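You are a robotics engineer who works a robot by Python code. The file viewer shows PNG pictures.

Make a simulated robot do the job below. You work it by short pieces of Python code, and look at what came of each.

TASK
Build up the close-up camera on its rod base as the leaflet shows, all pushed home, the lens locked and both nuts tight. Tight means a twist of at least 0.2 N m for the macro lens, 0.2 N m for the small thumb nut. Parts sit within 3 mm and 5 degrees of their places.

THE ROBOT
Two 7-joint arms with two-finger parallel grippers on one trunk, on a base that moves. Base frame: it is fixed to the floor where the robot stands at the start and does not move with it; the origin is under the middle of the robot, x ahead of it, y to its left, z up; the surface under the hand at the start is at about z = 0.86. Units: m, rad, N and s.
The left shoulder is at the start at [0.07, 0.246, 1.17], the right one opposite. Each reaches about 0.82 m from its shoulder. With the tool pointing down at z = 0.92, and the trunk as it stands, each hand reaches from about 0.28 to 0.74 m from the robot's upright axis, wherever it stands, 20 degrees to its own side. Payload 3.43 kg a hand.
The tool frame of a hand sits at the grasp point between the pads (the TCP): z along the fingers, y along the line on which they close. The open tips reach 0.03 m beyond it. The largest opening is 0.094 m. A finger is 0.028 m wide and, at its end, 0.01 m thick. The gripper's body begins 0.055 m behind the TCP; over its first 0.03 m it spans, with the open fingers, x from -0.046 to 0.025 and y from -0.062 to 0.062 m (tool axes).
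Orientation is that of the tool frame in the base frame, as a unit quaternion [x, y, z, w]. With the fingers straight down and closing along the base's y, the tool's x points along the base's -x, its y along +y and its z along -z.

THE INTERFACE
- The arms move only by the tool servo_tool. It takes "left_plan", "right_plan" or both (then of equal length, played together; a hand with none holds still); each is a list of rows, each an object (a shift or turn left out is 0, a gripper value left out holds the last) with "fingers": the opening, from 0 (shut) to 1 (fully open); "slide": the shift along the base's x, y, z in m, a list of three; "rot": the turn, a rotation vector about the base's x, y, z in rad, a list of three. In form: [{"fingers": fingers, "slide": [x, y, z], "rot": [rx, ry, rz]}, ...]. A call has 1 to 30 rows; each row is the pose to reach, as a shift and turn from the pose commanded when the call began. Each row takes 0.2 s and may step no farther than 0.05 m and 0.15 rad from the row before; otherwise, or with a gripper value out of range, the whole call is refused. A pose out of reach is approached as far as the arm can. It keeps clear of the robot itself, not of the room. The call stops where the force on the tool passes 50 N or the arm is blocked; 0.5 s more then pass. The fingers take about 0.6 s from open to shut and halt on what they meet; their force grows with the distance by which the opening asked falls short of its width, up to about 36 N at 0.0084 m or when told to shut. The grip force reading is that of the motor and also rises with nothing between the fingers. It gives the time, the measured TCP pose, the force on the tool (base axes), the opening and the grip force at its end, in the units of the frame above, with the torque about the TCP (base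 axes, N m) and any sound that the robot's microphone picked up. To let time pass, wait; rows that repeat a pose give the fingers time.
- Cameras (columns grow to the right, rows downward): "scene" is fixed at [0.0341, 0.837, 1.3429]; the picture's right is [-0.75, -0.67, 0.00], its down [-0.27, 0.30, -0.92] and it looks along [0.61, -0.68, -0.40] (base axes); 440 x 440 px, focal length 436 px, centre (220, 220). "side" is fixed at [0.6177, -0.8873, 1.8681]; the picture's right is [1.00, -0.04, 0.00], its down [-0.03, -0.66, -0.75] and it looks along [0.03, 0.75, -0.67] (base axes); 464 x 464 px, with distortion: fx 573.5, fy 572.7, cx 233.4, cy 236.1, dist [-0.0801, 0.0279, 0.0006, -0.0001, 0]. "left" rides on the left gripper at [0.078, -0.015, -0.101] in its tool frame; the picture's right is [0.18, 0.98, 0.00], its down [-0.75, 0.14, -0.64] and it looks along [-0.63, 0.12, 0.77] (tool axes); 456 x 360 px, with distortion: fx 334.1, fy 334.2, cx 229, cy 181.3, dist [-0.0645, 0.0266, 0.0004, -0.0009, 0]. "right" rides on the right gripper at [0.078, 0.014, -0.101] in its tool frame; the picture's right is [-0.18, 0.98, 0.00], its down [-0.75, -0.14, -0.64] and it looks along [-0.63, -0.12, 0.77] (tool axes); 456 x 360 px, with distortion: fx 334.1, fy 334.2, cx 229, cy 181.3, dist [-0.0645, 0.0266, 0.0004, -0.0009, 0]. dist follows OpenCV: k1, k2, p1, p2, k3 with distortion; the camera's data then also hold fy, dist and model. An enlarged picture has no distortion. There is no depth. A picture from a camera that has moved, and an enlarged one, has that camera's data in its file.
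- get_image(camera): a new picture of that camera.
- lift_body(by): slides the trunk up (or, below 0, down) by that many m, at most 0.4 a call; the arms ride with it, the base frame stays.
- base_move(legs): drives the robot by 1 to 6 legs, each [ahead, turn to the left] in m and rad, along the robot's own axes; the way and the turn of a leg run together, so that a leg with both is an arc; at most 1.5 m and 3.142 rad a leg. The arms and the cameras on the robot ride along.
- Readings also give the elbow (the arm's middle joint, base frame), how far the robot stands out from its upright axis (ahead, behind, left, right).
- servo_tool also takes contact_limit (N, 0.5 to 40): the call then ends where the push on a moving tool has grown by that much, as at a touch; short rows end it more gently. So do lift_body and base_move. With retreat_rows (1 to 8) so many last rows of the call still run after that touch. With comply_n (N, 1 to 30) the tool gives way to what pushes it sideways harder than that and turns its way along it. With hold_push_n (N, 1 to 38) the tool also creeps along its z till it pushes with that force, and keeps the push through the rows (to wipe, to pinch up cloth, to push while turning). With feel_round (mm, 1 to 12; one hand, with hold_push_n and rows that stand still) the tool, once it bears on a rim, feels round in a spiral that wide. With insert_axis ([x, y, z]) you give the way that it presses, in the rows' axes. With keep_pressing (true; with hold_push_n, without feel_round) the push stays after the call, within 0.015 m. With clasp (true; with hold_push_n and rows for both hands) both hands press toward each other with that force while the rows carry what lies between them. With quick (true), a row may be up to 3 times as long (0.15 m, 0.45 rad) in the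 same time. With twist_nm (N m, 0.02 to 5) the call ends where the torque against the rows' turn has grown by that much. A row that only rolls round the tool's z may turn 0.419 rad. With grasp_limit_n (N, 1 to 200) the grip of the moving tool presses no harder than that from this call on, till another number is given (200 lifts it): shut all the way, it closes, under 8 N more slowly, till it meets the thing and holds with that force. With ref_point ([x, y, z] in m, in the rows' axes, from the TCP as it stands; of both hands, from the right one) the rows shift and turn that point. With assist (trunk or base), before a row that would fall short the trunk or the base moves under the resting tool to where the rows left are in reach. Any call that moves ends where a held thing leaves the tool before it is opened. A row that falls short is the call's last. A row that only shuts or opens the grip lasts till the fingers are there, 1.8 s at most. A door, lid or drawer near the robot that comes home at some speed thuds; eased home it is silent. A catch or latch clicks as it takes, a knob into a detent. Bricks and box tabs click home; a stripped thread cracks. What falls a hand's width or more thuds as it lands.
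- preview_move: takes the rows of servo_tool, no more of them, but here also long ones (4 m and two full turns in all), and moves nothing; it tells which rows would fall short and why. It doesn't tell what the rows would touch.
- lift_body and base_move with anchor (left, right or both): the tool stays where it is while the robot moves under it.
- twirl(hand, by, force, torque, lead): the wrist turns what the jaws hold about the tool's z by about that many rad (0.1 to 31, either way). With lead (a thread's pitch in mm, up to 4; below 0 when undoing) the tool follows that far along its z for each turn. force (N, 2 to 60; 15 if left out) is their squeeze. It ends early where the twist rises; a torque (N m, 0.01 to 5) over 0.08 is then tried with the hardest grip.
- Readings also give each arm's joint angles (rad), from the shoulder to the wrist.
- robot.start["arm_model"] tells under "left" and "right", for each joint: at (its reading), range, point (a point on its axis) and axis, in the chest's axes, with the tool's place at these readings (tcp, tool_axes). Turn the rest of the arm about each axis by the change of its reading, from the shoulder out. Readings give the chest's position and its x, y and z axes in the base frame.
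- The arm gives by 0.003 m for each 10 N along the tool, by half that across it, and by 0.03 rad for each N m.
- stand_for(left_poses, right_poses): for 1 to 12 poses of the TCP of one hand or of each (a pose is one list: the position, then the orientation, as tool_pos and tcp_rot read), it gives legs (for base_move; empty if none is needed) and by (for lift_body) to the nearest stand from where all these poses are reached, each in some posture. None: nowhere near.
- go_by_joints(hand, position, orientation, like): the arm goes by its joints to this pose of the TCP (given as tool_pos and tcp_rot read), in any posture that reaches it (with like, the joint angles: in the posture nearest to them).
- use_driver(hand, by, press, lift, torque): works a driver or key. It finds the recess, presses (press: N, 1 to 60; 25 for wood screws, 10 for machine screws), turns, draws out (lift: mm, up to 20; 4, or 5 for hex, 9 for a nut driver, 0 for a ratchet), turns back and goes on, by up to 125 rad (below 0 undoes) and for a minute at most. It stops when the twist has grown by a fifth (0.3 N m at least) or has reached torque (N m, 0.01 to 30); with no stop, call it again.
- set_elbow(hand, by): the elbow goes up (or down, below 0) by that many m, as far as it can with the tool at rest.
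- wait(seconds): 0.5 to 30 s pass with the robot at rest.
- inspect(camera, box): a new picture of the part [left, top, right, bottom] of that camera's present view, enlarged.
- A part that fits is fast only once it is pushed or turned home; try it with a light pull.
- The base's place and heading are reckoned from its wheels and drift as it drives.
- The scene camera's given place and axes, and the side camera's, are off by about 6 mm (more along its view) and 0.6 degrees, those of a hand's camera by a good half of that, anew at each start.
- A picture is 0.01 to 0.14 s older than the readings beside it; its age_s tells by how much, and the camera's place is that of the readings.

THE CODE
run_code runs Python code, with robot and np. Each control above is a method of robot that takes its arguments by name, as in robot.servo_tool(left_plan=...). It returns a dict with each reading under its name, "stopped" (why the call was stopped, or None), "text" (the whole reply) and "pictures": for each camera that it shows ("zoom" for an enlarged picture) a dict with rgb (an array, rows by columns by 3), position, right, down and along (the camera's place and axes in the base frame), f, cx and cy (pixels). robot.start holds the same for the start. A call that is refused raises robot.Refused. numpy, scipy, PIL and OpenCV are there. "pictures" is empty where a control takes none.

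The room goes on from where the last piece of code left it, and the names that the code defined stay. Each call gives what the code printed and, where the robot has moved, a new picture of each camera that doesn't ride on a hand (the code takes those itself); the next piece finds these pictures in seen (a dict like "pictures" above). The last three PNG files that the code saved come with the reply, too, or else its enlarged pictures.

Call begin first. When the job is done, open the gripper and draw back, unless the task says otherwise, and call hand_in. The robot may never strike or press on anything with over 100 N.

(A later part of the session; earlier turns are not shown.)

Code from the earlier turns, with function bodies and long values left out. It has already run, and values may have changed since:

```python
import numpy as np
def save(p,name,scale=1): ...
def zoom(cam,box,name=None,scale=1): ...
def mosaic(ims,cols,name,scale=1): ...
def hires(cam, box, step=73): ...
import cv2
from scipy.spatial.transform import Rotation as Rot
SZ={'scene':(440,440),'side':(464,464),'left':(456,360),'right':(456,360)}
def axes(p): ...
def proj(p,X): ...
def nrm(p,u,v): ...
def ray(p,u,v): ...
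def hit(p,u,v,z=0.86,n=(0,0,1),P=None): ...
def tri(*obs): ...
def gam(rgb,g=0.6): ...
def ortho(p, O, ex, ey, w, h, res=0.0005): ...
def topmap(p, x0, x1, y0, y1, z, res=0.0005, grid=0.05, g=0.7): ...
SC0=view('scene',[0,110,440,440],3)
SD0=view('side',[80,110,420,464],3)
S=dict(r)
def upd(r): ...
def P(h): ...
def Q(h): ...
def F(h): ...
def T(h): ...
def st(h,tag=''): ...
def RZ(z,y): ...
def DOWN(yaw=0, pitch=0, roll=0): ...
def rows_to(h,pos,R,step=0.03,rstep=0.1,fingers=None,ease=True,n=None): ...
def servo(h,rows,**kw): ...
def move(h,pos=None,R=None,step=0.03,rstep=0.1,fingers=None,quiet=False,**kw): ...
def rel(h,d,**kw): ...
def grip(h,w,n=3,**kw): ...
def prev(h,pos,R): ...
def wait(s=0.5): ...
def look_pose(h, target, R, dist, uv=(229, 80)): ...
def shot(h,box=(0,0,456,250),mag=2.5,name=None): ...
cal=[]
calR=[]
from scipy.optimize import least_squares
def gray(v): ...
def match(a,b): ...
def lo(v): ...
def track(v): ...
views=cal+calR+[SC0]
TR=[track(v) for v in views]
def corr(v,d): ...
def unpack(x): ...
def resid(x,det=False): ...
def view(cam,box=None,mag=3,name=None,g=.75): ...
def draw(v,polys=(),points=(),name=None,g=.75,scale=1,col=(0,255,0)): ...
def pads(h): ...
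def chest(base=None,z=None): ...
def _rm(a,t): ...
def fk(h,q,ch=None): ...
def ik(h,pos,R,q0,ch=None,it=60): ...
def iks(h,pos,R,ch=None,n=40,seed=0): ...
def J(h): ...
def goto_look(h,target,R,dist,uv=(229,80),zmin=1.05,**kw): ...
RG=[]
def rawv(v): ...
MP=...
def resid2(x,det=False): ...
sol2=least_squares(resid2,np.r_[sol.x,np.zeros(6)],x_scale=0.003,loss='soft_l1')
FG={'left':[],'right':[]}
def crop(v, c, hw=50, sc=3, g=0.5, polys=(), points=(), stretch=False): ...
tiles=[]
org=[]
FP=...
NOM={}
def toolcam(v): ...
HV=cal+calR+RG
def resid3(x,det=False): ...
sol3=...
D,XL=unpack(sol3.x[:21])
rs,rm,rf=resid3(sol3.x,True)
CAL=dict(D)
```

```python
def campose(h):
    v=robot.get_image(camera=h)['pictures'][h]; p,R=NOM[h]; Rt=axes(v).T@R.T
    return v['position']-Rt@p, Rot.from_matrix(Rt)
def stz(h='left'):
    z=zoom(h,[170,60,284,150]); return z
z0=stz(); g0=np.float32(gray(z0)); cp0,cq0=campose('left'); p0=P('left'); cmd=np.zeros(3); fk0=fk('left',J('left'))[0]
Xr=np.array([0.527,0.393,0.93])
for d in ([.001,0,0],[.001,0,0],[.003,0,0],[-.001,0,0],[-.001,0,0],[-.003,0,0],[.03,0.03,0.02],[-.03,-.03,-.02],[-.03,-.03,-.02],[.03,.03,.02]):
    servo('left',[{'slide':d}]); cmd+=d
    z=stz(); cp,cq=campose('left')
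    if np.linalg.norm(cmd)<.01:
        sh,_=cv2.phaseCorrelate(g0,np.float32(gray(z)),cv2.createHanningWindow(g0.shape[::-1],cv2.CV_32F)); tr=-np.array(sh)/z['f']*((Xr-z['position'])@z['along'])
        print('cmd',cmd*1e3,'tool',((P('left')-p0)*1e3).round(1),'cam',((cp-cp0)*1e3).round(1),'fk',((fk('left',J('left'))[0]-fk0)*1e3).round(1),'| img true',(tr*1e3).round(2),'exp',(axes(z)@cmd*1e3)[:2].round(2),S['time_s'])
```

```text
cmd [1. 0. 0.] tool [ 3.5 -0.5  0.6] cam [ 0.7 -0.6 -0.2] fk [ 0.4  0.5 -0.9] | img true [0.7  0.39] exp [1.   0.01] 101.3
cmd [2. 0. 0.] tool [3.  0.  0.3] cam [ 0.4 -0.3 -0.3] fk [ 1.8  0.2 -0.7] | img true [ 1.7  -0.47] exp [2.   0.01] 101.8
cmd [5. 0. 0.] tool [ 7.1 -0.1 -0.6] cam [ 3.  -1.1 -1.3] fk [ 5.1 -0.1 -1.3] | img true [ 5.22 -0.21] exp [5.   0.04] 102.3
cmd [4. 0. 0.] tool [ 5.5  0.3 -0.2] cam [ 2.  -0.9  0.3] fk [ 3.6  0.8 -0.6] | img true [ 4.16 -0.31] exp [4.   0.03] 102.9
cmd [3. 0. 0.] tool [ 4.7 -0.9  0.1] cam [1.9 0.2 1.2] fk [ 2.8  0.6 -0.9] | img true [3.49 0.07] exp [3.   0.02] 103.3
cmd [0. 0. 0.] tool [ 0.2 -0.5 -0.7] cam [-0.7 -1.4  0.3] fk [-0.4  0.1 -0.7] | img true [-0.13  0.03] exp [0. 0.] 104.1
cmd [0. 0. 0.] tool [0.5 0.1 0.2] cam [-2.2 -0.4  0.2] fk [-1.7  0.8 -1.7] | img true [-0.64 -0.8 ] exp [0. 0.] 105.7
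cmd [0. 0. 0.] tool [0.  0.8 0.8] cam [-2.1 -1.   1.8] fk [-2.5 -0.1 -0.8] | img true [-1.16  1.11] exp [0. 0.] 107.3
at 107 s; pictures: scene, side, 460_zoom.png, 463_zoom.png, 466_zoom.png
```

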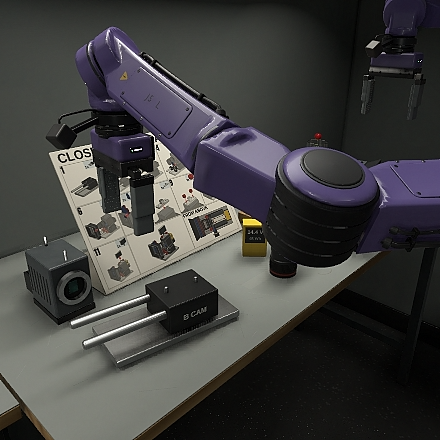

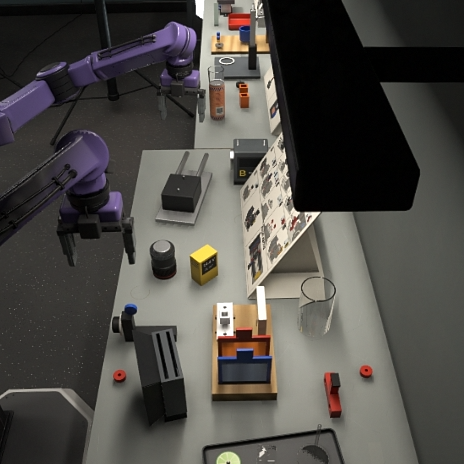

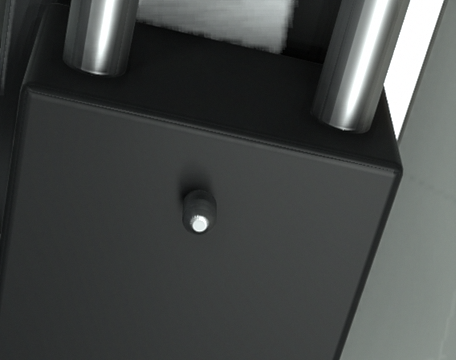

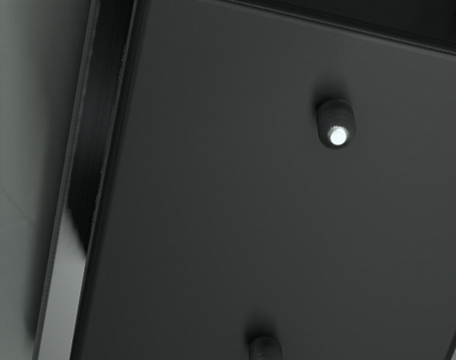

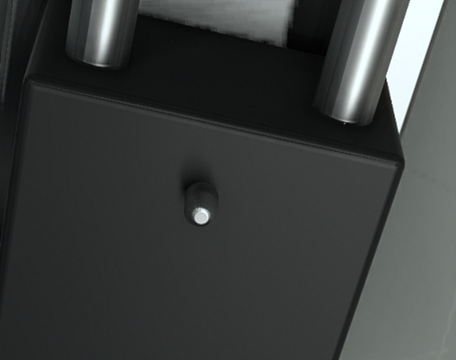

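```python
import scipy.ndimage as ndi
EST={}
def meas(h):
    cp,cq=campose(h); tp=np.array(S[h+'_tool_pos']); tq=Rot.from_quat(S[h+'_tcp_rot'])
    return (cp+tp)/2, Rot.concatenate([cq,tq]).mean()
def reset(h=None):
    for k in ([h] if h else ['left','right']):
        p,q=meas(k); EST[k]=[p,q,1.0]
def P(h): return EST[h][0].copy()
def Q(h): return EST[h][1]
def servo(h,rows,**kw):
    r=upd(robot.servo_tool(**{h+'_plan':rows},**kw)); p,q,K=EST[h]
    mp,mq=meas(h); dr=Rot.from_rotvec(rows[-1].get('rot',[0,0,0])); ds=np.array(rows[-1].get('slide',[0,0,0]),float)
    pp=p+ds; pq=dr*q
    if 'ref_point' in kw: rp=np.array(kw['ref_point']); pp=p+rp+ds-dr.apply(rp)
    er=(mq*pq.inv())
    if r['stopped'] or any(k in kw for k in ('hold_push_n','comply_n')) or np.linalg.norm(mp-pp)>0.004 or er.magnitude()>0.02: EST[h]=[mp,mq,1.0]
    elif np.linalg.norm(ds)<1e-5 and dr.magnitude()<1e-5: pass
    else:
        K=max(K/(1+K),0.25) if (np.linalg.norm(ds)<0.05 and dr.magnitude()<0.1) else 0.5
        EST[h]=[pp+K*(mp-pp),Rot.from_rotvec(K*er.as_rotvec())*pq,K]
    return r
def st(h,tag=''):
    print(tag,h,'p',P(h),'z',Q(h).as_matrix()[:,2].round(3),'y',Q(h).as_matrix()[:,1].round(3),'F',F(h),'T',T(h),'op',S[h+'_opening'],'g',S[h+'_grasp_force'],'elb',np.round(S[h+'_elbow'],2),'stop',S['stopped'])
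    ex=[l for l in S['text'].split('\n') if not any(l.startswith(k) for k in ('time_s','left_','right_','trunk travel','robot x','stands out','chest ','at ')) and 'joints allow a turn' not in l]
    if ex: print('   >>',' | '.join(ex))
def shot(h,box=(0,0,456,250),mag=2.5,name=None,g=.7):
    v=view(h,list(box),mag); v['tp']=P(h); v['tq']=Q(h); v['h']=h
    # put the camera where the fused tool pose says
    p,R=NOM[h]; w=dict(v); w['position']=P(h)+Q(h).apply(p); w['right'],w['down'],w['along']=(Q(h).as_matrix()@R).T
    w=corr(w,CAL[h])
    if name: save(gam(w['rgb'],g),name)
    return w
def boxfor(cam,pts,m=8):
    p=corr(robot.get_image(camera=cam)['pictures'][cam],CAL[cam]); uv=proj(p,np.array(pts,float)); W,H=SZ[cam]
    return [max(0,uv[:,0].min()-m),max(0,uv[:,1].min()-m),min(W,uv[:,0].max()+m),min(H,uv[:,1].max()+m)]
def look(cam,c,rad,mag=None,name=None,g=.7,px=800):
    c=np.array(c,float); p=corr(robot.get_image(camera=cam)['pictures'][cam],CAL[cam]); u=proj(p,c); rr=rad*p['f']/((c-p['position'])@p['along']); W,H=SZ[cam]
    box=[max(0,u[0]-rr),max(0,u[1]-rr),min(W,u[0]+rr),min(H,u[1]+rr)]
    mag=mag or float(np.clip(px/(2*rr),1.5,6))
    return shot(cam,box,mag,name,g) if cam in('left','right') else view(cam,box,mag,name,g)
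# ---- edge model tools
E3=np.eye(3)
def BOX(x0,x1,y0,y1,z0,z1): return ('box',np.array([x0,y0,z0])*1e-3,np.array([x1,y1,z1])*1e-3)
def CYL(ax,c,r,a0,a1): return ('cyl',ax,np.array(c,float)*1e-3,r*1e-3,a0*1e-3,a1*1e-3)   # c: 3-vector, its ax entry ignored
def CIRC(ax,c,r): return ('circ',ax,np.array(c,float)*1e-3,r*1e-3)
def LINE(*pts): return ('line',np.array(pts,float)*1e-3)
def curves(prims,cam,n=12):
    out=[]; t=np.linspace(0,1,n+1)[:,None]; th=np.linspace(0,2*np.pi,3*n+1)[:,None]
    for p in prims:
        if p[0]=='box':
            lo_,hi_=p[1:]
            for a in range(3):
                b,c=(a+1)%3,(a+2)%3
                for u in(lo_,hi_):
                    for w in(lo_,hi_):
                        q=np.zeros(3); q[b]=u[b]; q[c]=w[c]; q[a]=lo_[a]; out.append(q+t*E3[a]*(hi_[a]-lo_[a]))
        elif p[0]=='circ':
            _,a,c,r=p; out.append(c+r*(np.cos(th)*E3[(a+1)%3]+np.sin(th)*E3[(a+2)%3]))
        elif p[0]=='cyl':
            _,a,c,r,a0,a1=p; c=c*(1-E3[a])
            for s in(a0,a1): out.append(c+s*E3[a]+r*(np.cos(th)*E3[(a+1)%3]+np.sin(th)*E3[(a+2)%3]))
            d=(cam-c)*(1-E3[a]); L=np.linalg.norm(d); d/=L; e=np.cross(E3[a],d); k=min(r/L,.999)
            for s in(-1,1): out.append(c+r*(k*d+s*np.sqrt(1-k*k)*e)+(a0+t*(a1-a0))*E3[a])
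        elif p[0]=='line':
            for A,B in zip(p[1][:-1],p[1][1:]): out.append(A+t*(B-A))
    return out
def hidden(prims,X,cam,sh=0.0004):
    H=np.zeros(len(X),bool); d=cam-X; d/=np.linalg.norm(d,axis=1)[:,None]; d=np.where(np.abs(d)<1e-9,1e-9,d)
    for p in prims:
        if p[0]=='box':
            t0=(p[1]+sh-X)/d; t1=(p[2]-sh-X)/d; a=np.minimum(t0,t1).max(1); b=np.maximum(t0,t1).min(1); H|=(a<b)&(b>0)
        elif p[0]=='cyl':
            _,ax,c,r,a0,a1=p; m=1-E3[ax]; o=(X-c)*m; e=d*m; A=(e*e).sum(1)+1e-12; B=(o*e).sum(1); C=(o*o).sum(1)-(r-sh)**2; ds=B*B-A*C; s=np.sqrt(np.maximum(ds,0))
            t0=(a0+sh-X[:,ax])/d[:,ax]; t1=(a1-sh-X[:,ax])/d[:,ax]
            a=np.maximum((-B-s)/A,np.minimum(t0,t1)); b=np.minimum((-B+s)/A,np.maximum(t0,t1)); H|=(ds>0)&(a<b)&(b>0)
    return H
def fingers_prims(w): 
    w=w*500; return [BOX(-15,15,w-1,w+11,-60,31),BOX(-15,15,-w-11,-w+1,-60,31),BOX(-15,15,w-1,w+17,-60,5),BOX(-15,15,-w-17,-w+1,-60,5),BOX(-46,25,-62,62,-120,-55)]
def frame(par): 
    return np.array([par['x'],par['y'],par['z']])*1e-3, Rot.from_euler('z',par['yaw'],degrees=True)*Rot.from_rotvec(np.radians([par.get('rx',0),par.get('ry',0),0]))
def samples(model,par,v,n=12):
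    o,R=frame(par); cam=R.inv().apply(v['position']-o); prims=model(par); cs=curves(prims,cam,n)
    mid=np.concatenate([(c[1:]+c[:-1])/2 for c in cs]); tan=np.concatenate([c[1:]-c[:-1] for c in cs])
    return o+R.apply(mid),R.apply(tan),mid,cam,prims
def vis(v,W,mid,cam,prims):
    ok=~hidden(prims,mid,cam)
    for tp,tq,w in v.get('hands',[]):
        ok&=~hidden(fingers_prims(w),tq.inv().apply(W-tp),tq.inv().apply(v['position']-tp),0)
    for m2,p2 in v.get('occ',[]):
        o,R=frame(p2); ok&=~hidden(m2(p2),R.inv().apply(W-o),R.inv().apply(v['position']-o))
    return ok
def fit(model,par,vs,free,rng=(3,2,1.2,0.8),n=12,verbose=True,prior=3.0):
    par=dict(par); p00=dict(par)
    for v in vs:
        if '_G' not in v: v['_G']=ndi.gaussian_filter(gam(v['rgb'],.5).astype(np.float32),(1,1,0))
    for rg in rng:
        obs=[]
        for v in vs:
            W,Tn,mid,cam,prims=samples(model,par,v,n); ok=vis(v,W,mid,cam,prims)
            u=proj(v,W); t=proj(v,W+Tn*.1)-u; L=np.linalg.norm(t,axis=1); t/=L[:,None]+1e-9; nn=np.c_[-t[:,1],t[:,0]]
            mm=((W-v['position'])@v['along'])/v['f']*1e3; N=int(np.ceil(rg/np.median(mm)))+1
            h_,w_=v['rgb'].shape[:2]; ok&=(u[:,0]>N+6)&(u[:,1]>N+6)&(u[:,0]<w_-N-6)&(u[:,1]<h_-N-6)
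            idx=np.where(ok)[0]; s=np.arange(-N-1,N+1.1,.5)
            if len(idx)==0: obs.append((v,idx,np.zeros((0,2)),np.zeros((0,2)),np.zeros(0))); continue
            prof=0
            for k in(-2,0,2):
                q=u[idx,None]+s[None,:,None]*nn[idx,None]+k*t[idx,None]-.5
                prof=prof+cv2.remap(v['_G'],q[...,0].astype(np.float32),q[...,1].astype(np.float32),cv2.INTER_LINEAR)/3
            g=np.linalg.norm(prof[:,2:]-prof[:,:-2],axis=2); s=s[1:-1]
            pk=np.zeros_like(g); pk[:,1:-1]=np.where((g[:,1:-1]>=g[:,2:])&(g[:,1:-1]>=g[:,:-2]),g[:,1:-1],0)
            j=(np.sqrt(pk)*np.exp(-.5*(s/N)**2)).argmax(1); gm=pk[np.arange(len(j)),j]; good=gm>3
            wt=np.clip(gm/10,0,1)*np.clip(L[idx]*10/8,0.2,1)
            obs.append((v,idx[good],(u[idx]+s[j][:,None]*nn[idx])[good],nn[idx][good],(wt*mm[idx])[good]))
        def rs(x,det=False):
            p=dict(par); p.update(zip(free,x)); out=[]
            for v,idx,tg,nn,wt in obs:
                out.append(((proj(v,samples(model,p,v,n)[0][idx])-tg)*nn).sum(1)*wt)
            return out if det else np.r_[np.concatenate(out),(x-[p00[k] for k in free])/prior*0.3]
        so=least_squares(rs,np.array([par[k] for k in free],float),loss='cauchy',f_scale=max(.25,rg/4),diff_step=None,max_nfev=15)
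        par.update(zip(free,so.x))
    if verbose: print({k:round(float(par[k]),2) for k in free},[(len(r),round(float(np.median(np.abs(r))),2) if len(r) else None) for r in rs(so.x,True)])
    return par
def overlay(v,items,g=.6,scale=1,cols=((0,255,0),(255,0,255),(255,255,0),(0,200,255))):
    im=gam(v['rgb'],g).copy()
    if scale!=1: im=cv2.resize(im,None,fx=scale,fy=scale,interpolation=cv2.INTER_CUBIC)
    for k,(model,par) in enumerate(items):
        W,Tn,mid,cam,prims=samples(model,par,v,24); ok=vis(v,W,mid,cam,prims)
        for A,B in zip(proj(v,W[ok]-Tn[ok]*.25)*scale-.5,proj(v,W[ok]+Tn[ok]*.25)*scale-.5):
            if np.abs(A).max()<1e4: cv2.line(im,tuple(np.round(A*16).astype(int).tolist()),tuple(np.round(B*16).astype(int).tolist()),cols[k%4],1,cv2.LINE_AA,4)
    return im
def show(vs,items,name='a.png',size=700,cols=None,g=.6):
    ims=[overlay(v,items,g,size/max(v['rgb'].shape[:2])) for v in vs]; mosaic(ims,cols or (2 if len(vs) in(2,4) else 3),name)
_look=look
def look(cam,c,rad,**kw):
    v=_look(cam,c,rad,**kw); v['hands']=[(P(h),Q(h),S[h+'_opening']) for h in('left','right')]; return v
reset()
move('left',[0.45,0.5,1.15],DOWN(-30,0))
FFc=[0.46,-0.085,0.90]
goto_look('right',FFc,DOWN(-100,0),0.33,uv=(229,100),zmin=1.1); FFv=[look('right',FFc,0.08)]
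goto_look('right',FFc,DOWN(-10,15),0.36,uv=(229,100),zmin=1.1); FFv.append(look('right',FFc,0.08))
FFv+= [look('scene',FFc,0.08),look('side',FFc,0.08)]
show(FFv,[])
```

```text
move e=0.9mm 0.12deg left p [0.4505 0.4996 1.1494] z [ 0.002 -0.    -1.   ] y [0.5   0.866 0.001] F [-0.7  0.1 -1.5] T [ 0.01 -0.02  0.  ] op 0.0935 g 0.1 elb [0.14 0.53 1.21] stop None
Traceback (most recent call last):
  File "code26", line 141, in <module>
    goto_look('right',FFc,DOWN(-100,0),0.33,uv=(229,100),zmin=1.1); FFv=[look('right',FFc,0.08)]
    ~~~~~~~~~^^^^^^^^^^^^^^^^^^^^^^^^^^^^^^^^^^^^^^^^^^^^^^^^^^^^^
  File "code18", line 4, in goto_look
    assert p[2]>=zmin,p
           ^^^^^^^^^^
AssertionError: [ 0.4847 -0.023   1.095 ]
at 111 s; pictures: scene, side
```

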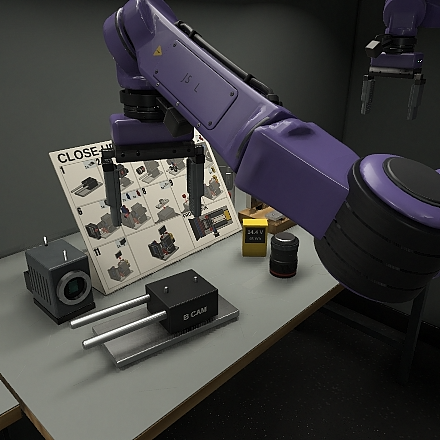

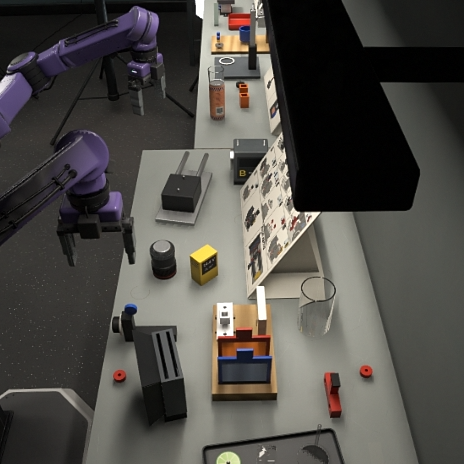

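```python
MBc=[0.50,-0.22,0.94]
goto_look('right',FFc,DOWN(-100,10),0.38,uv=(229,100),zmin=1.1); FFv=[look('right',FFc,0.08)]; MBv=[look('right',MBc,0.12)]; print(P('right'))
goto_look('right',[0.48,-0.15,0.92],DOWN(-10,10),0.38,uv=(229,80),zmin=1.1); FFv.append(look('right',FFc,0.08)); MBv.append(look('right',MBc,0.12))
FFv+= [look('scene',FFc,0.08),look('side',FFc,0.08)]; MBv+=[look('scene',MBc,0.12),look('side',MBc,0.12)]
show(FFv,[],'a.png'); show(MBv,[],'b.png')
print([v['rgb'].shape for v in FFv+MBv]); st('right')
```

```text
[0.5003 0.0376 1.121 ]
[(813, 812, 3), (613, 819, 3), (392, 392, 3), (452, 452, 3), (813, 813, 3), (817, 817, 3), (538, 538, 3), (762, 757, 3)]
 right p [ 0.3738 -0.1169  1.1533] z [ 0.172 -0.03  -0.985] y [ 0.173  0.985 -0.   ] F [-0.15  0.01  0.08] T [0.05 0.   0.  ] op 0.0937 g 0.1 elb [ 0.22 -0.43  1.35] stop None
at 118 s; pictures: scene, side, a.png, b.png
```

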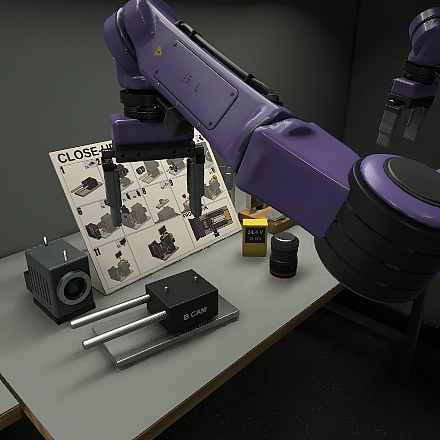

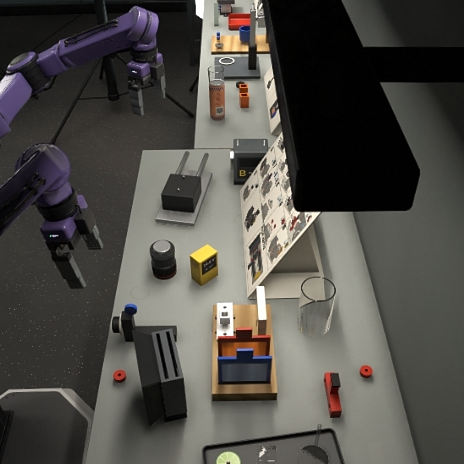

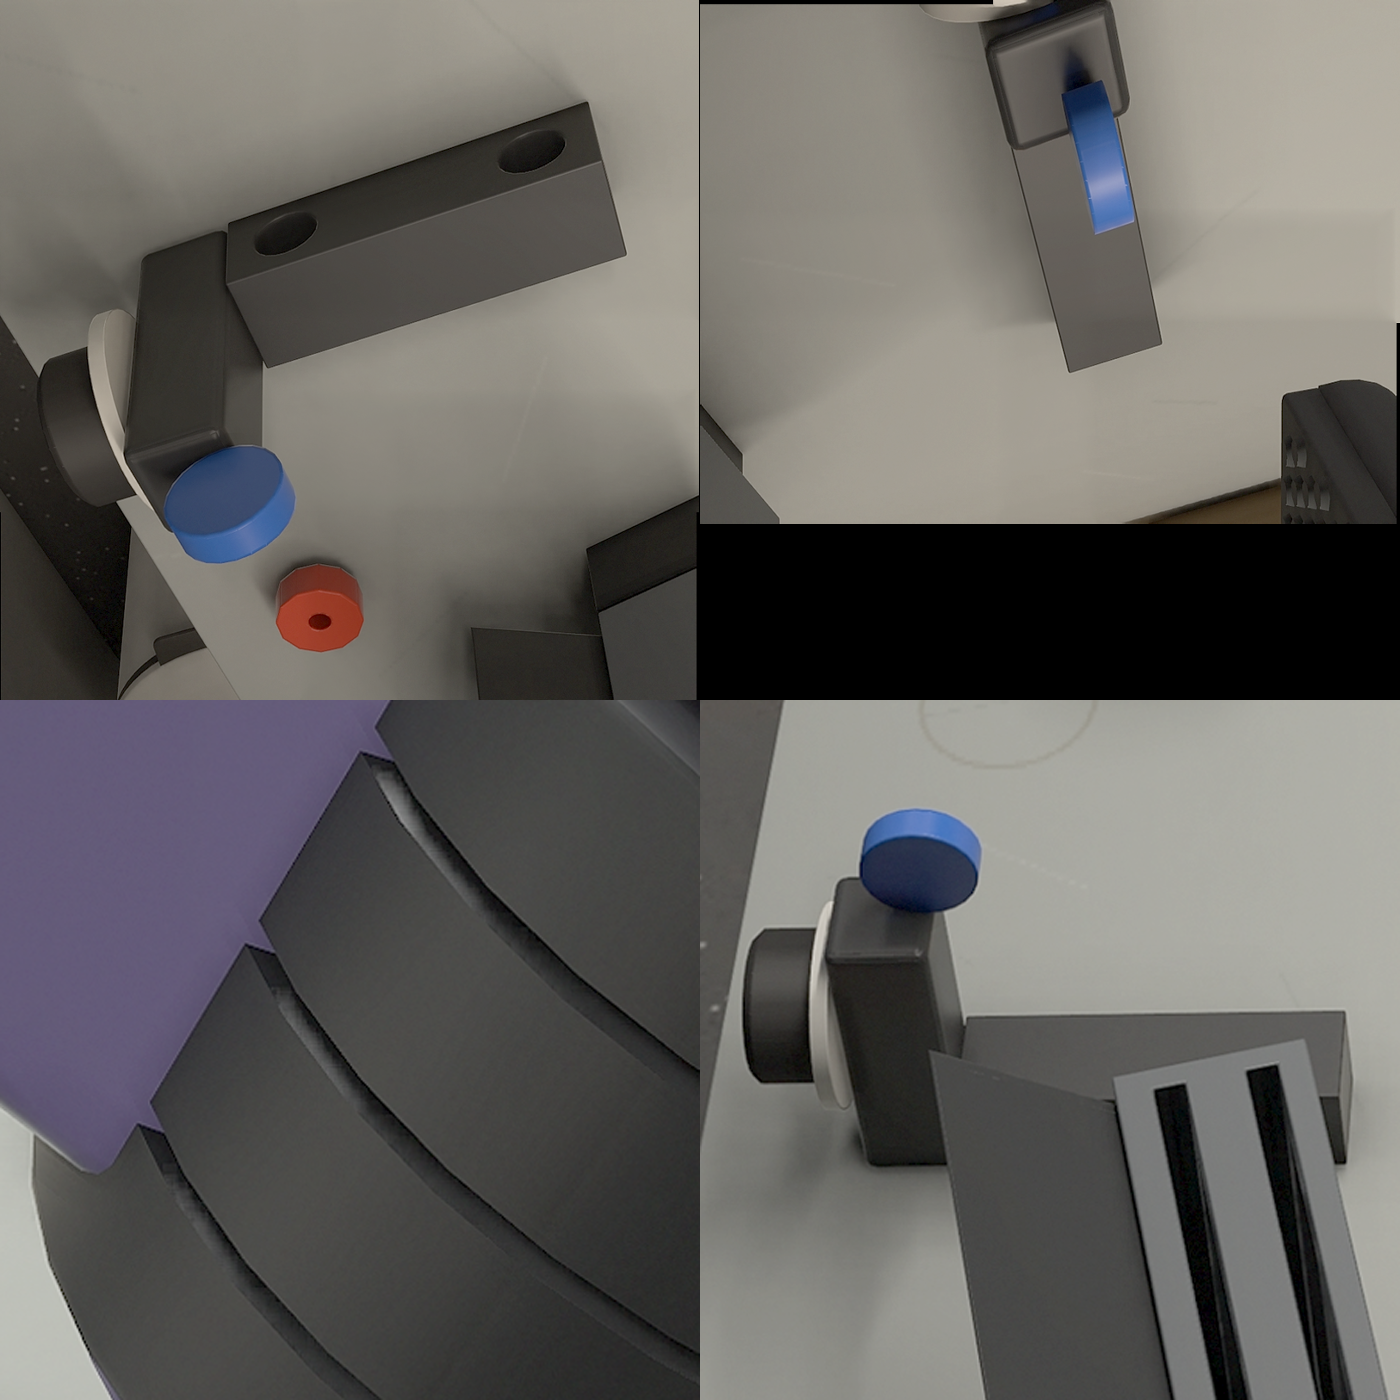

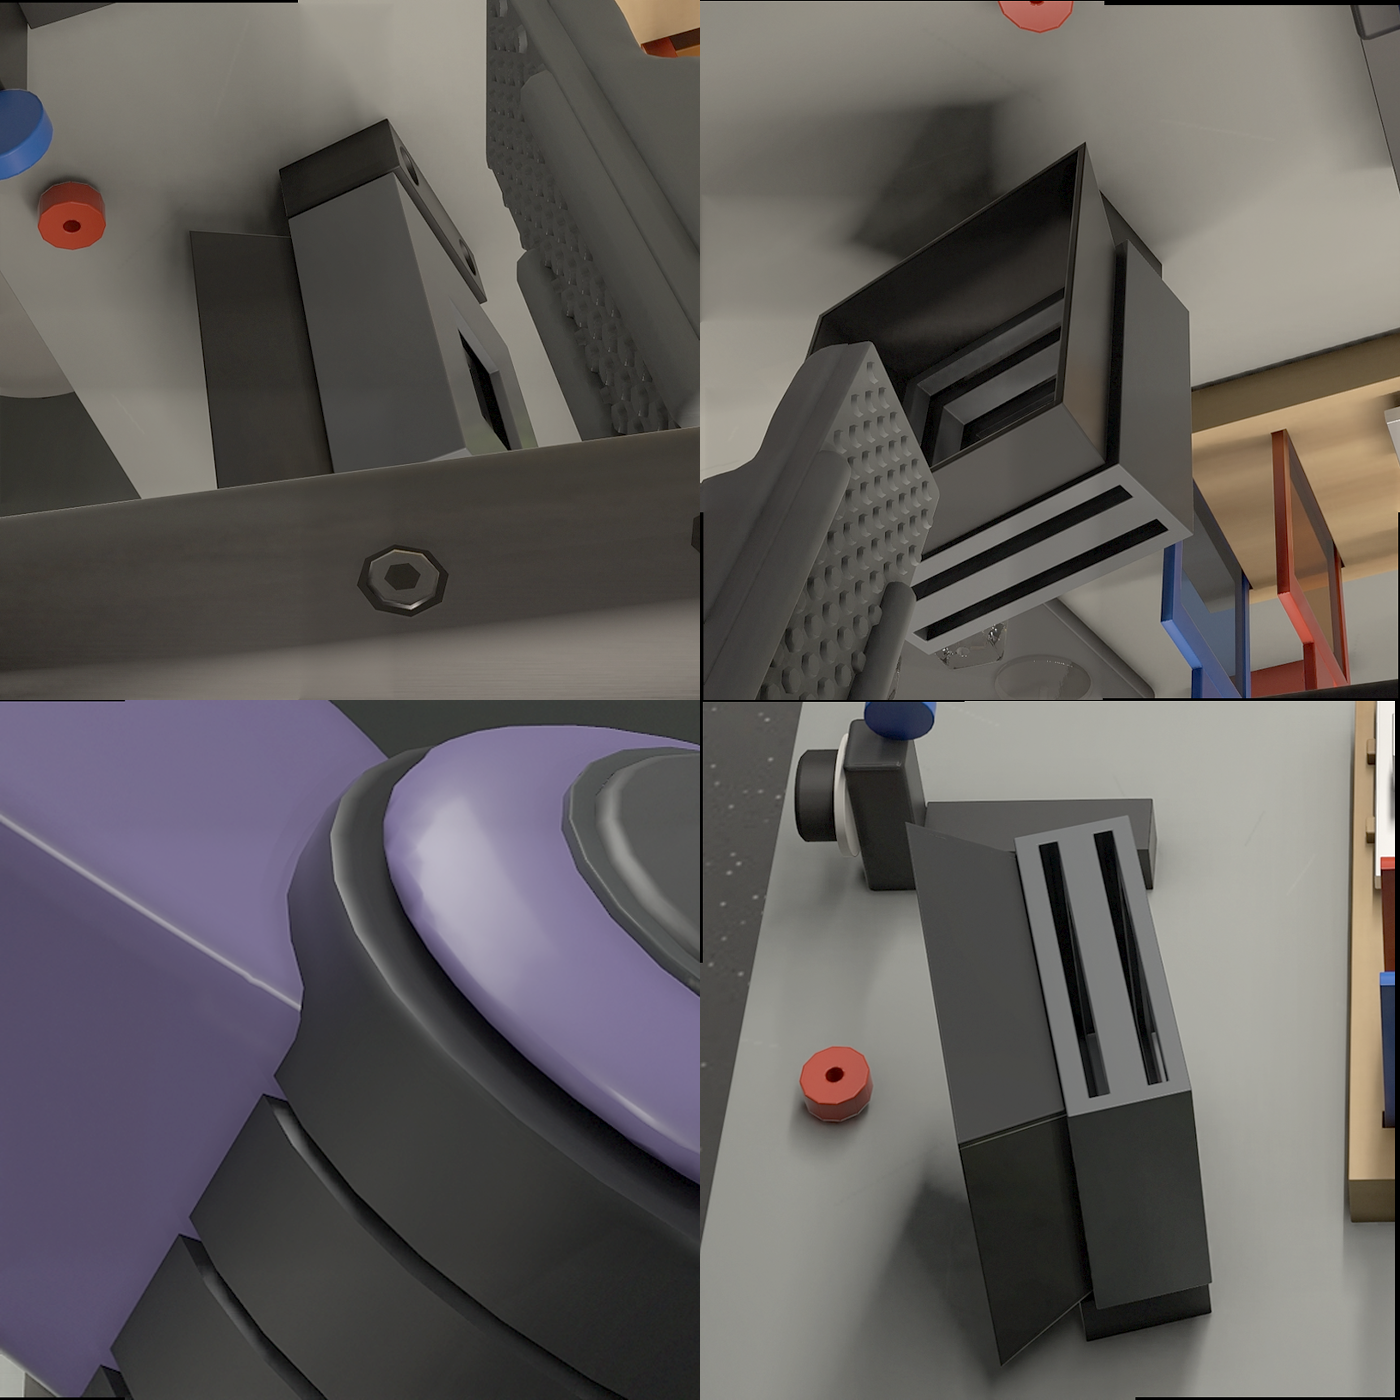

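```python
SC=corr(SC0,CAL['scene']); SD=corr(SD0,CAL['side'])
def tp_(vs,k,u,v,size=700,cols=2):
    s=max(vs[k]['rgb'].shape[:2])/size; return (vs[k],(u-(k%cols)*size)*s,(v-(k//cols)*size)*s)
def TT(n,*o): X,e=tri(*o); print(n,(X*1e3).round(1),[float(t) for t in e]); return X
f=lambda k,u,v: tp_(FFv,k,u,v)
TT('bar top far +y',f(0,602,161),f(1,1161,344),f(3,1345,1011),(SC,945,358))
TT('bar top far -y',f(0,626,255),f(1,1069,372),f(3,1339,1098),(SC,963,347))
TT('bar bot far +y',f(0,588,102),(SC,944,387))
TT('bar top near +y',f(0,227,284),f(3,967,1017))
TT('hole1',f(0,531,151),(SC,960,378)); TT('hole2',f(0,285,233),(SC,1024,399))
TT('gear c +y',f(0,224,489),(SC,1060,312))
TT('upright top near +y',f(0,126,458),f(3,836,880)); TT('upright top near -y',f(1,987,42),f(3,829,958))
TT('nut',f(0,319,621),tp_(MBv,3,834,1075),(SC,1135,361))
m=lambda k,u,v: tp_(MBv,k,u,v)
TT('top front +y',m(1,1118,464),m(3,1016,838)); TT('top rear +y',m(1,1193,535),m(3,1129,816),(SC,1023,181))
TT('top rear -y',m(1,929,655),m(3,1192,1091)); TT('hood top +y',m(1,1060,400),m(3,906,822)); TT('hood bot +y',m(1,1085,143),m(0,190,231))
TT('hood bot -y',m(1,819,316),m(3,1002,1364)); TT('hood top -y',m(3,958,1144),(SC,1143,149))
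TT('foot rear +y',m(0,387,119),(SC,1009,336)); TT('foot rear -y',m(0,486,300),m(3,1210,1312)); TT('foot front +y',m(0,279,170),m(1,1102,191))
TT('house bot rear +y',m(0,393,172),m(1,1189,311),(SC,1010,301))
TT('slot1 a',m(1,1121,484),m(3,1039,845));TT('slot1 b',m(1,1133,496),m(3,1057,841));TT('slot2 a',m(1,1157,519),m(3,1094,834));TT('slot2 b',m(1,1169,530),m(3,1112,831))
```

```text
bar top far +y [526.  -66.9 886. ] [1.25, 1.48, 1.37, 1.91]
bar top far -y [525.  -92.6 886.7] [0.51, 1.2, 0.99, 0.61]
bar bot far +y [526.  -69.1 857.3] [1.1, 1.1]
bar top near +y [437.  -64.6 888. ] [0.26, 0.26]
hole1 [511.2 -67.7 871.2] [1.18, 1.18]
hole2 [451.4 -65.3 872.7] [1.14, 1.14]
gear c +y [434.6 -70.8 951.6] [0.03, 0.03]
upright top near +y [413.6 -65.2 938.6] [0.2, 0.2]
upright top near -y [412.8 -88.8 937.5] [1.78, 1.78]
nut [ 411.8 -184.4  877.7] [0.67, 0.18, 0.57]
top front +y [ 492.2 -188.8 1014.9] [1.52, 1.52]
top rear +y [ 531.  -180.2 1013.6] [1.53, 1.38, 0.89]
top rear -y [ 555.2 -292.8 1014.7] [1.15, 1.15]
hood top +y [ 455.7 -188.2 1024.5] [1.78, 1.78]
hood bot +y [ 455.6 -189.4  893.4] [0.15, 0.15]
hood bot -y [ 483.9 -315.8  895.1] [1.4, 1.4]
hood top -y [ 484.1 -313.6 1022.5] [0.43, 0.43]
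foot rear +y [ 532.8 -192.5  862.2] [0.44, 0.44]
foot rear -y [ 552.5 -289.   879. ] [0.93, 0.93]
foot front +y [ 490.  -200.4  864.8] [0.59, 0.59]
house bot rear +y [ 530.2 -181.2  900.7] [0.3, 0.28, 0.54]
slot1 a [ 500.4 -191.8 1014.6] [1.3, 1.3]
slot1 b [ 506.5 -190.6 1014.9] [1.32, 1.32]
slot2 a [ 519.  -188.1 1014.8] [1.27, 1.27]
slot2 b [ 525.2 -186.8 1014.7] [1.09, 1.09]
at 118 s; pictures: none, as the robot has not moved
```

```python
move('left',[0.36,0.42,1.18],DOWN(-30,0))
move('right',[0.40,-0.2,1.18],DOWN(-10,5))
def drive(legs,**kw):
    r=upd(robot.base_move(legs=legs,**kw)); reset(); print('base',S['robot x, y, heading'],'chest',S['chest position'],'stop',r['stopped'])
    ex=[l for l in S['text'].split('\n') if not any(l.startswith(k) for k in ('time_s','left_','right_','trunk travel','robot x','stands out','chest ','at ')) and 'joints allow a turn' not in l]
    if ex: print('   >>',' | '.join(ex))
drive([[0.21,0]])
st('left'); st('right')
LSc=[0.85,-0.26,0.885]
goto_look('right',[0.88,-0.23,0.88],DOWN(-5,5),0.36,uv=(229,100),zmin=1.08); st('right')
LSv=[look('right',[0.88,-0.23,0.88],0.11)]; 
show(LSv,[],'a.png',900,1)
```

```text
move e=9.2mm 0.22deg left p [0.3681 0.4236 1.1775] z [ 0.004 -0.    -1.   ] y [0.499 0.867 0.002] F [-0.1  0.  -0.8] T [ 0.02  0.01 -0.01] op 0.0935 g 0.0 elb [0.1  0.54 1.2 ] stop None
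   >> left hand out of reach, approached as far as the arm can: row 7 (row 7: joint 1, 6 at its end (1 is at the shoulder); short by 0.008 m and 0.0 rad)
move e=0.2mm 0.15deg right p [ 0.3999 -0.2001  1.1798] z [ 0.086 -0.015 -0.996] y [0.171 0.985 0.   ] F [-0.6 -0.1  0. ] T [-0.03 -0.01  0.  ] op 0.0937 g 0.1 elb [ 0.19 -0.47  1.34] stop None
base [0.2095, 0.001, 0.004] chest [0.2167, 0.0006, 1.1854] stop None
 left p [0.5859 0.4254 1.1748] z [-0.003  0.    -1.   ] y [ 0.499  0.867 -0.001] F [0.2 0.1 0.6] T [-0.03  0.05  0.01] op 0.0935 g 0.1 elb [0.31 0.53 1.2 ] stop None
 right p [ 0.6185 -0.1997  1.1777] z [ 0.082 -0.016 -0.997] y [ 0.17   0.986 -0.002] F [0.8 0.2 0. ] T [ 0.04  0.04 -0.02] op 0.0937 g 0.0 elb [ 0.4  -0.46  1.33] stop None
move e=6.0mm 0.33deg right p [ 0.7789 -0.2059  1.0967] z [ 0.092 -0.008 -0.996] y [0.089 0.996 0.001] F [-0.1 -0.7 -0.2] T [-0.02  0.01 -0.01] op 0.0937 g 0.1 elb [ 0.49 -0.4   1.31] stop None
 right p [ 0.7789 -0.2059  1.0967] z [ 0.092 -0.008 -0.996] y [0.089 0.996 0.001] F [-0.03  0.26 -0.38] T [0.03 0.01 0.01] op 0.0937 g 0.0 elb [ 0.49 -0.4   1.31] stop None
at 126 s; pictures: scene, side, a.png
```

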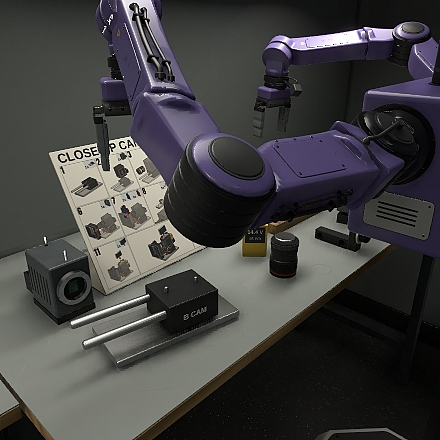

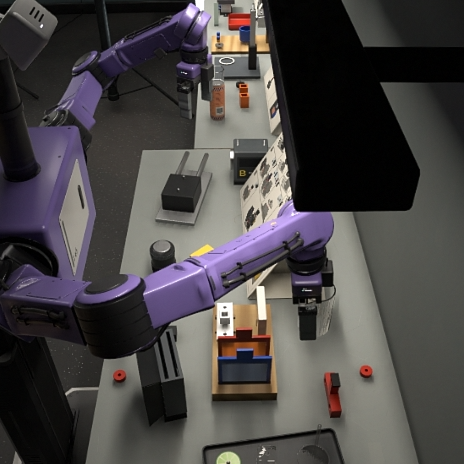

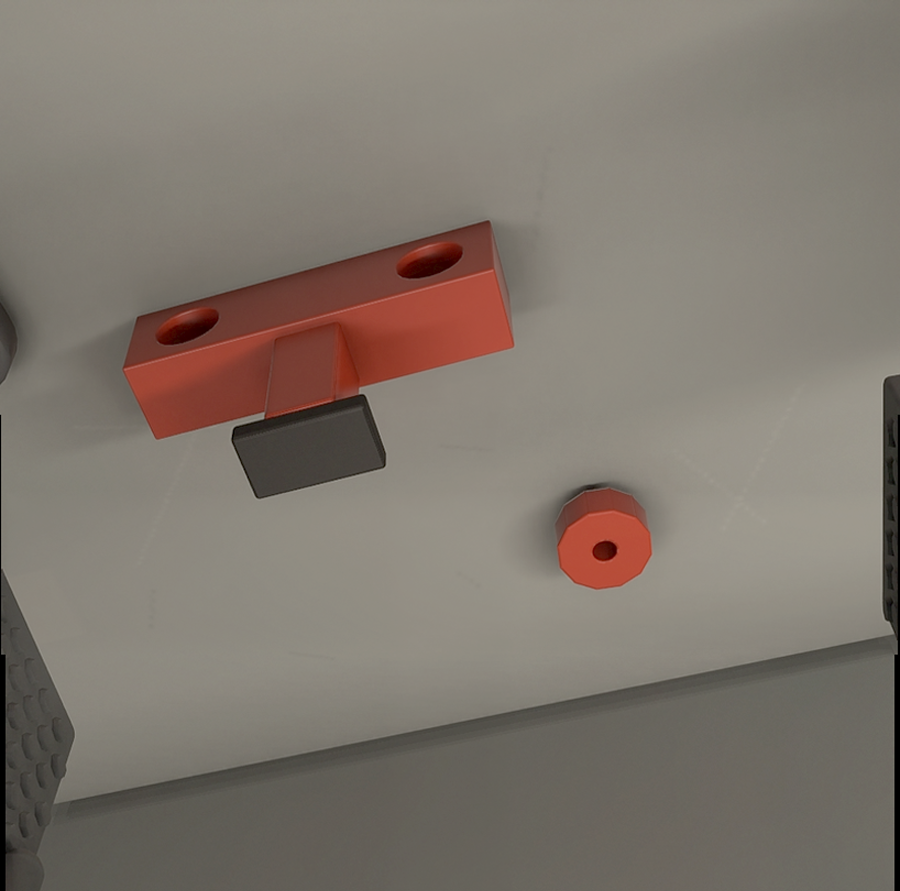

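```python
def m_ls(p): return [BOX(-p['L'],p['L'],-p['t'],p['t'],-p['hb'],p['ht']),CIRC(1,[30,p['t'],0],p['r']),CIRC(1,[-30,p['t'],0],p['r']),CIRC(1,[30,-p['t'],0],p['r']),CIRC(1,[-30,-p['t'],0],p['r']),
    BOX(-p['pw'],p['pw'],-p['pt'],p['pt'],p['ht'],p['c0']),BOX(-p['cw'],p['cw'],-p['ct'],p['ct'],p['c0'],p['c1'])]
def m_nut(p): return [CYL(2,[0,0,0],p['R'],p['h0'],p['h1']),CIRC(2,[0,0,p['h1']],p['r']),CYL(2,[0,0,0],p['R0'],0,p['h0'])]
goto_look('right',[0.85,-0.25,0.88],DOWN(-60,10),0.34,uv=(229,100),zmin=1.05); st('right')
LSv.append(look('right',[0.88,-0.23,0.88],0.11)); LSv.append(look('side',[0.88,-0.23,0.88],0.11))
show(LSv[1:],[],'a.png',700,2)
s=LSv[0]['rgb'].shape[1]/900
for n,u,v,z in [('c1',489,221,.86),('c2',139,317,.86),('t1',495,268,.886),('t2',124,368,.886),('t3',514,346,.886),('nut',604,550,.8777)]: print(n,hit(LSv[0],u*s,v*s,z))
```

```text
right p [ 0.81   -0.1525  1.0683] z [ 0.087 -0.151 -0.985] y [ 0.866  0.501 -0.   ] F [0.27 0.02 0.39] T [-0.02  0.   -0.02] op 0.0937 g 0.0 elb [ 0.54 -0.33  1.3 ] stop None
c1 [ 0.8342 -0.2067  0.86  ]
c2 [ 0.8331 -0.2953  0.86  ]
t1 [ 0.8336 -0.2062  0.886 ]
t2 [ 0.8326 -0.2952  0.886 ]
t3 [ 0.8529 -0.2067  0.886 ]
nut [ 0.921  -0.1986  0.8777]
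at 129 s; pictures: scene, side, a.png
```

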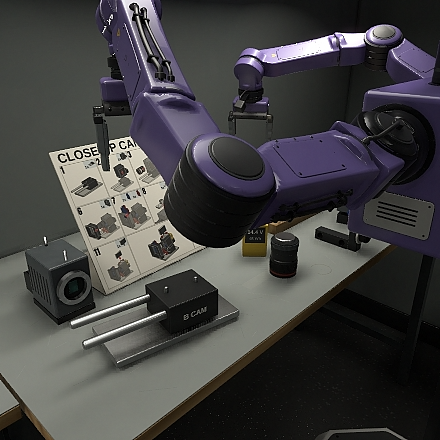

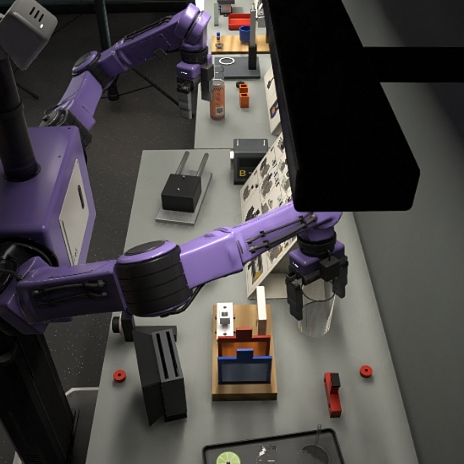

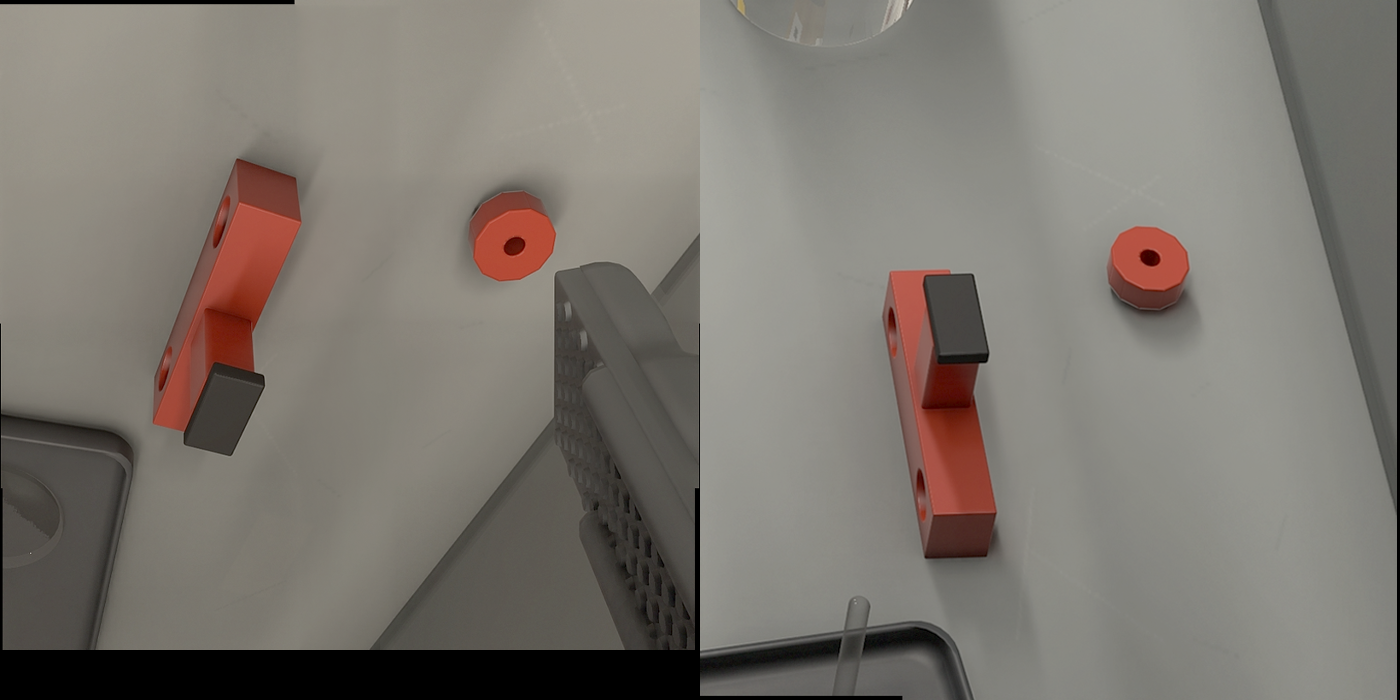

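```python
LS=dict(x=843,y=-251,z=873,yaw=89.3,L=44.5,t=10,hb=13,ht=13,r=8,pw=8,pt=8,c0=47,c1=51,cw=14,ct=8)
LS=fit(m_ls,LS,LSv[:2],['x','y','z','yaw'],rng=(5,4,3))
LS=fit(m_ls,LS,LSv[:2],['x','y','z','yaw','L','t','hb','ht','r','pw','pt','c0','c1','cw','ct'],rng=(3,2,1.5,1,.7))
NT=dict(x=921,y=-198.6,z=LS['z']-LS['hb'],yaw=0,R=12,h0=5,h1=17,r=3,R0=7)
NT=fit(m_nut,NT,LSv[:2],['x','y','R','h0','h1','r'],rng=(4,3,2,1))
show(LSv[:2],[(m_ls,LS),(m_nut,NT)],'a.png',800)
```

```text
{'x': 843.57, 'y': -251.24, 'z': 873.1, 'yaw': 89.42} [(355, 0.25), (353, 0.19)]
{'x': 843.58, 'y': -251.45, 'z': 871.93, 'yaw': 89.36, 'L': 44.76, 't': 9.85, 'hb': 12.13, 'ht': 13.19, 'r': 8.04, 'pw': 7.67, 'pt': 7.73, 'c0': 49.88, 'c1': 53.39, 'cw': 15.07, 'ct': 8.1} [(339, 0.08), (334, 0.1)]
{'x': 923.22, 'y': -198.65, 'R': 12.65, 'h0': 5.55, 'h1': 15.87, 'r': 3.25} [(116, 0.07), (116, 0.08)]
at 129 s; pictures: a.png
```

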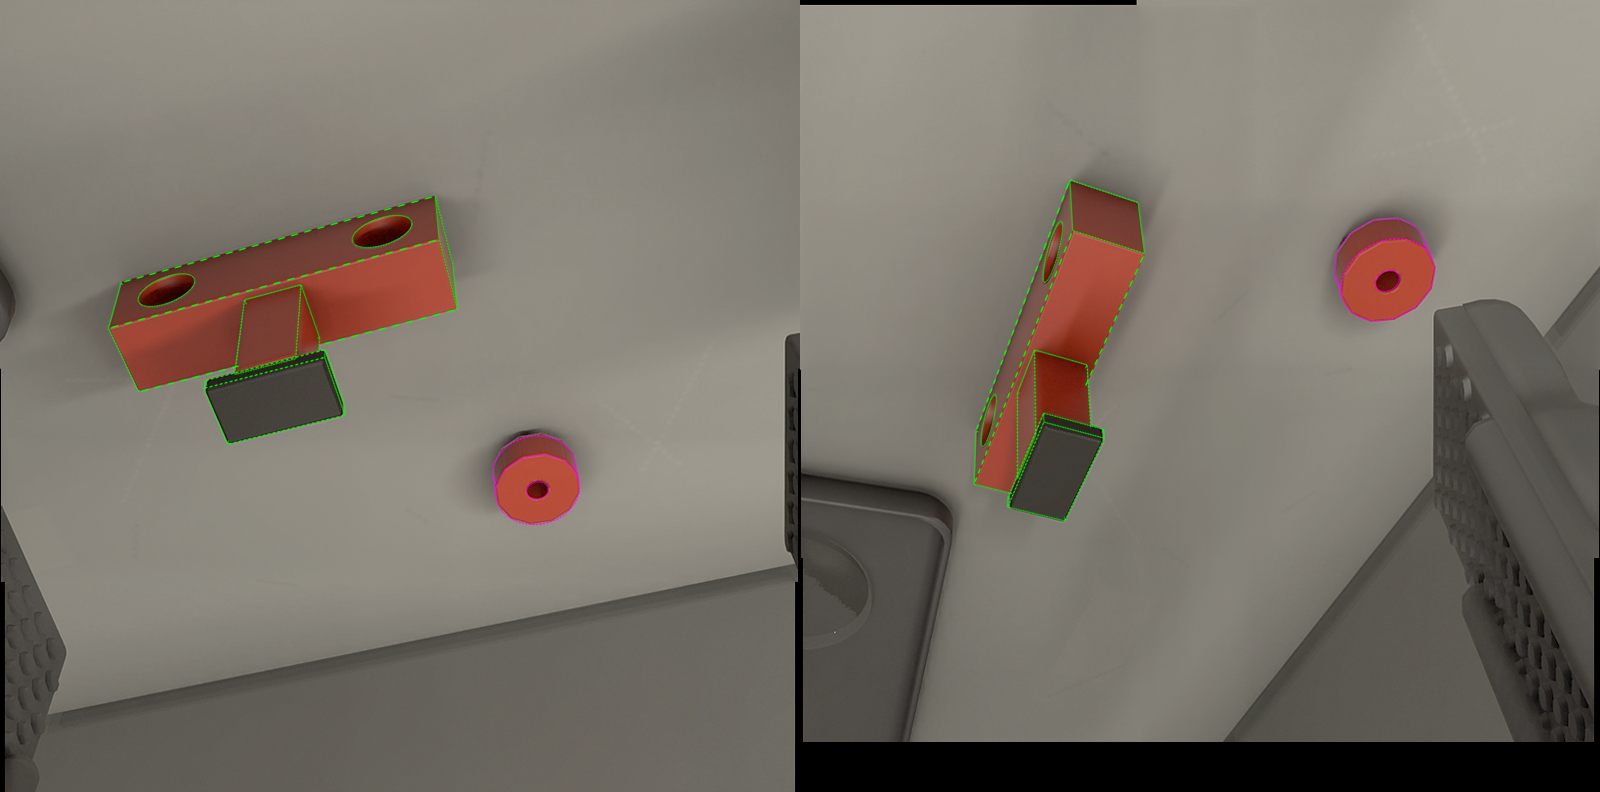

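```python
def W_(par,loc):
    o,R=frame(par); return o+R.apply(np.array(loc,float)*1e-3)
Rg=DOWN(LS['yaw']-180,0)
move('right',[0.8436,-0.2515,1.06],Rg,fingers=0.04/0.094)
move('right',W_(LS,[0,0,100]),Rg,step=.02)
v=look('right',W_(LS,[0,0,30]),0.06); p2=fit(m_ls,LS,[v],['x','y','yaw'])
show([v],[(m_ls,p2)],'a.png',700,1)
```

```text
move e=0.6mm 0.03deg right p [ 0.8438 -0.251   1.0598] z [-0.001 -0.    -1.   ] y [ 1.    -0.011 -0.001] F [ 0.  -0.3  1.2] T [ 0.02 -0.03 -0.01] op 0.0394 g 0.1 elb [ 0.53 -0.37  1.28] stop None
move e=0.8mm 0.09deg right p [ 0.8431 -0.2509  0.9722] z [-0.001 -0.001 -1.   ] y [ 1.    -0.012 -0.001] F [-0.5  0.3 -0.9] T [-0.02  0.04  0.01] op 0.0394 g 0.0 elb [ 0.54 -0.37  1.24] stop None
{'x': 843.19, 'y': -250.91, 'yaw': 89.2} [(318, 0.08)]
at 133 s; pictures: scene, side, a.png
```

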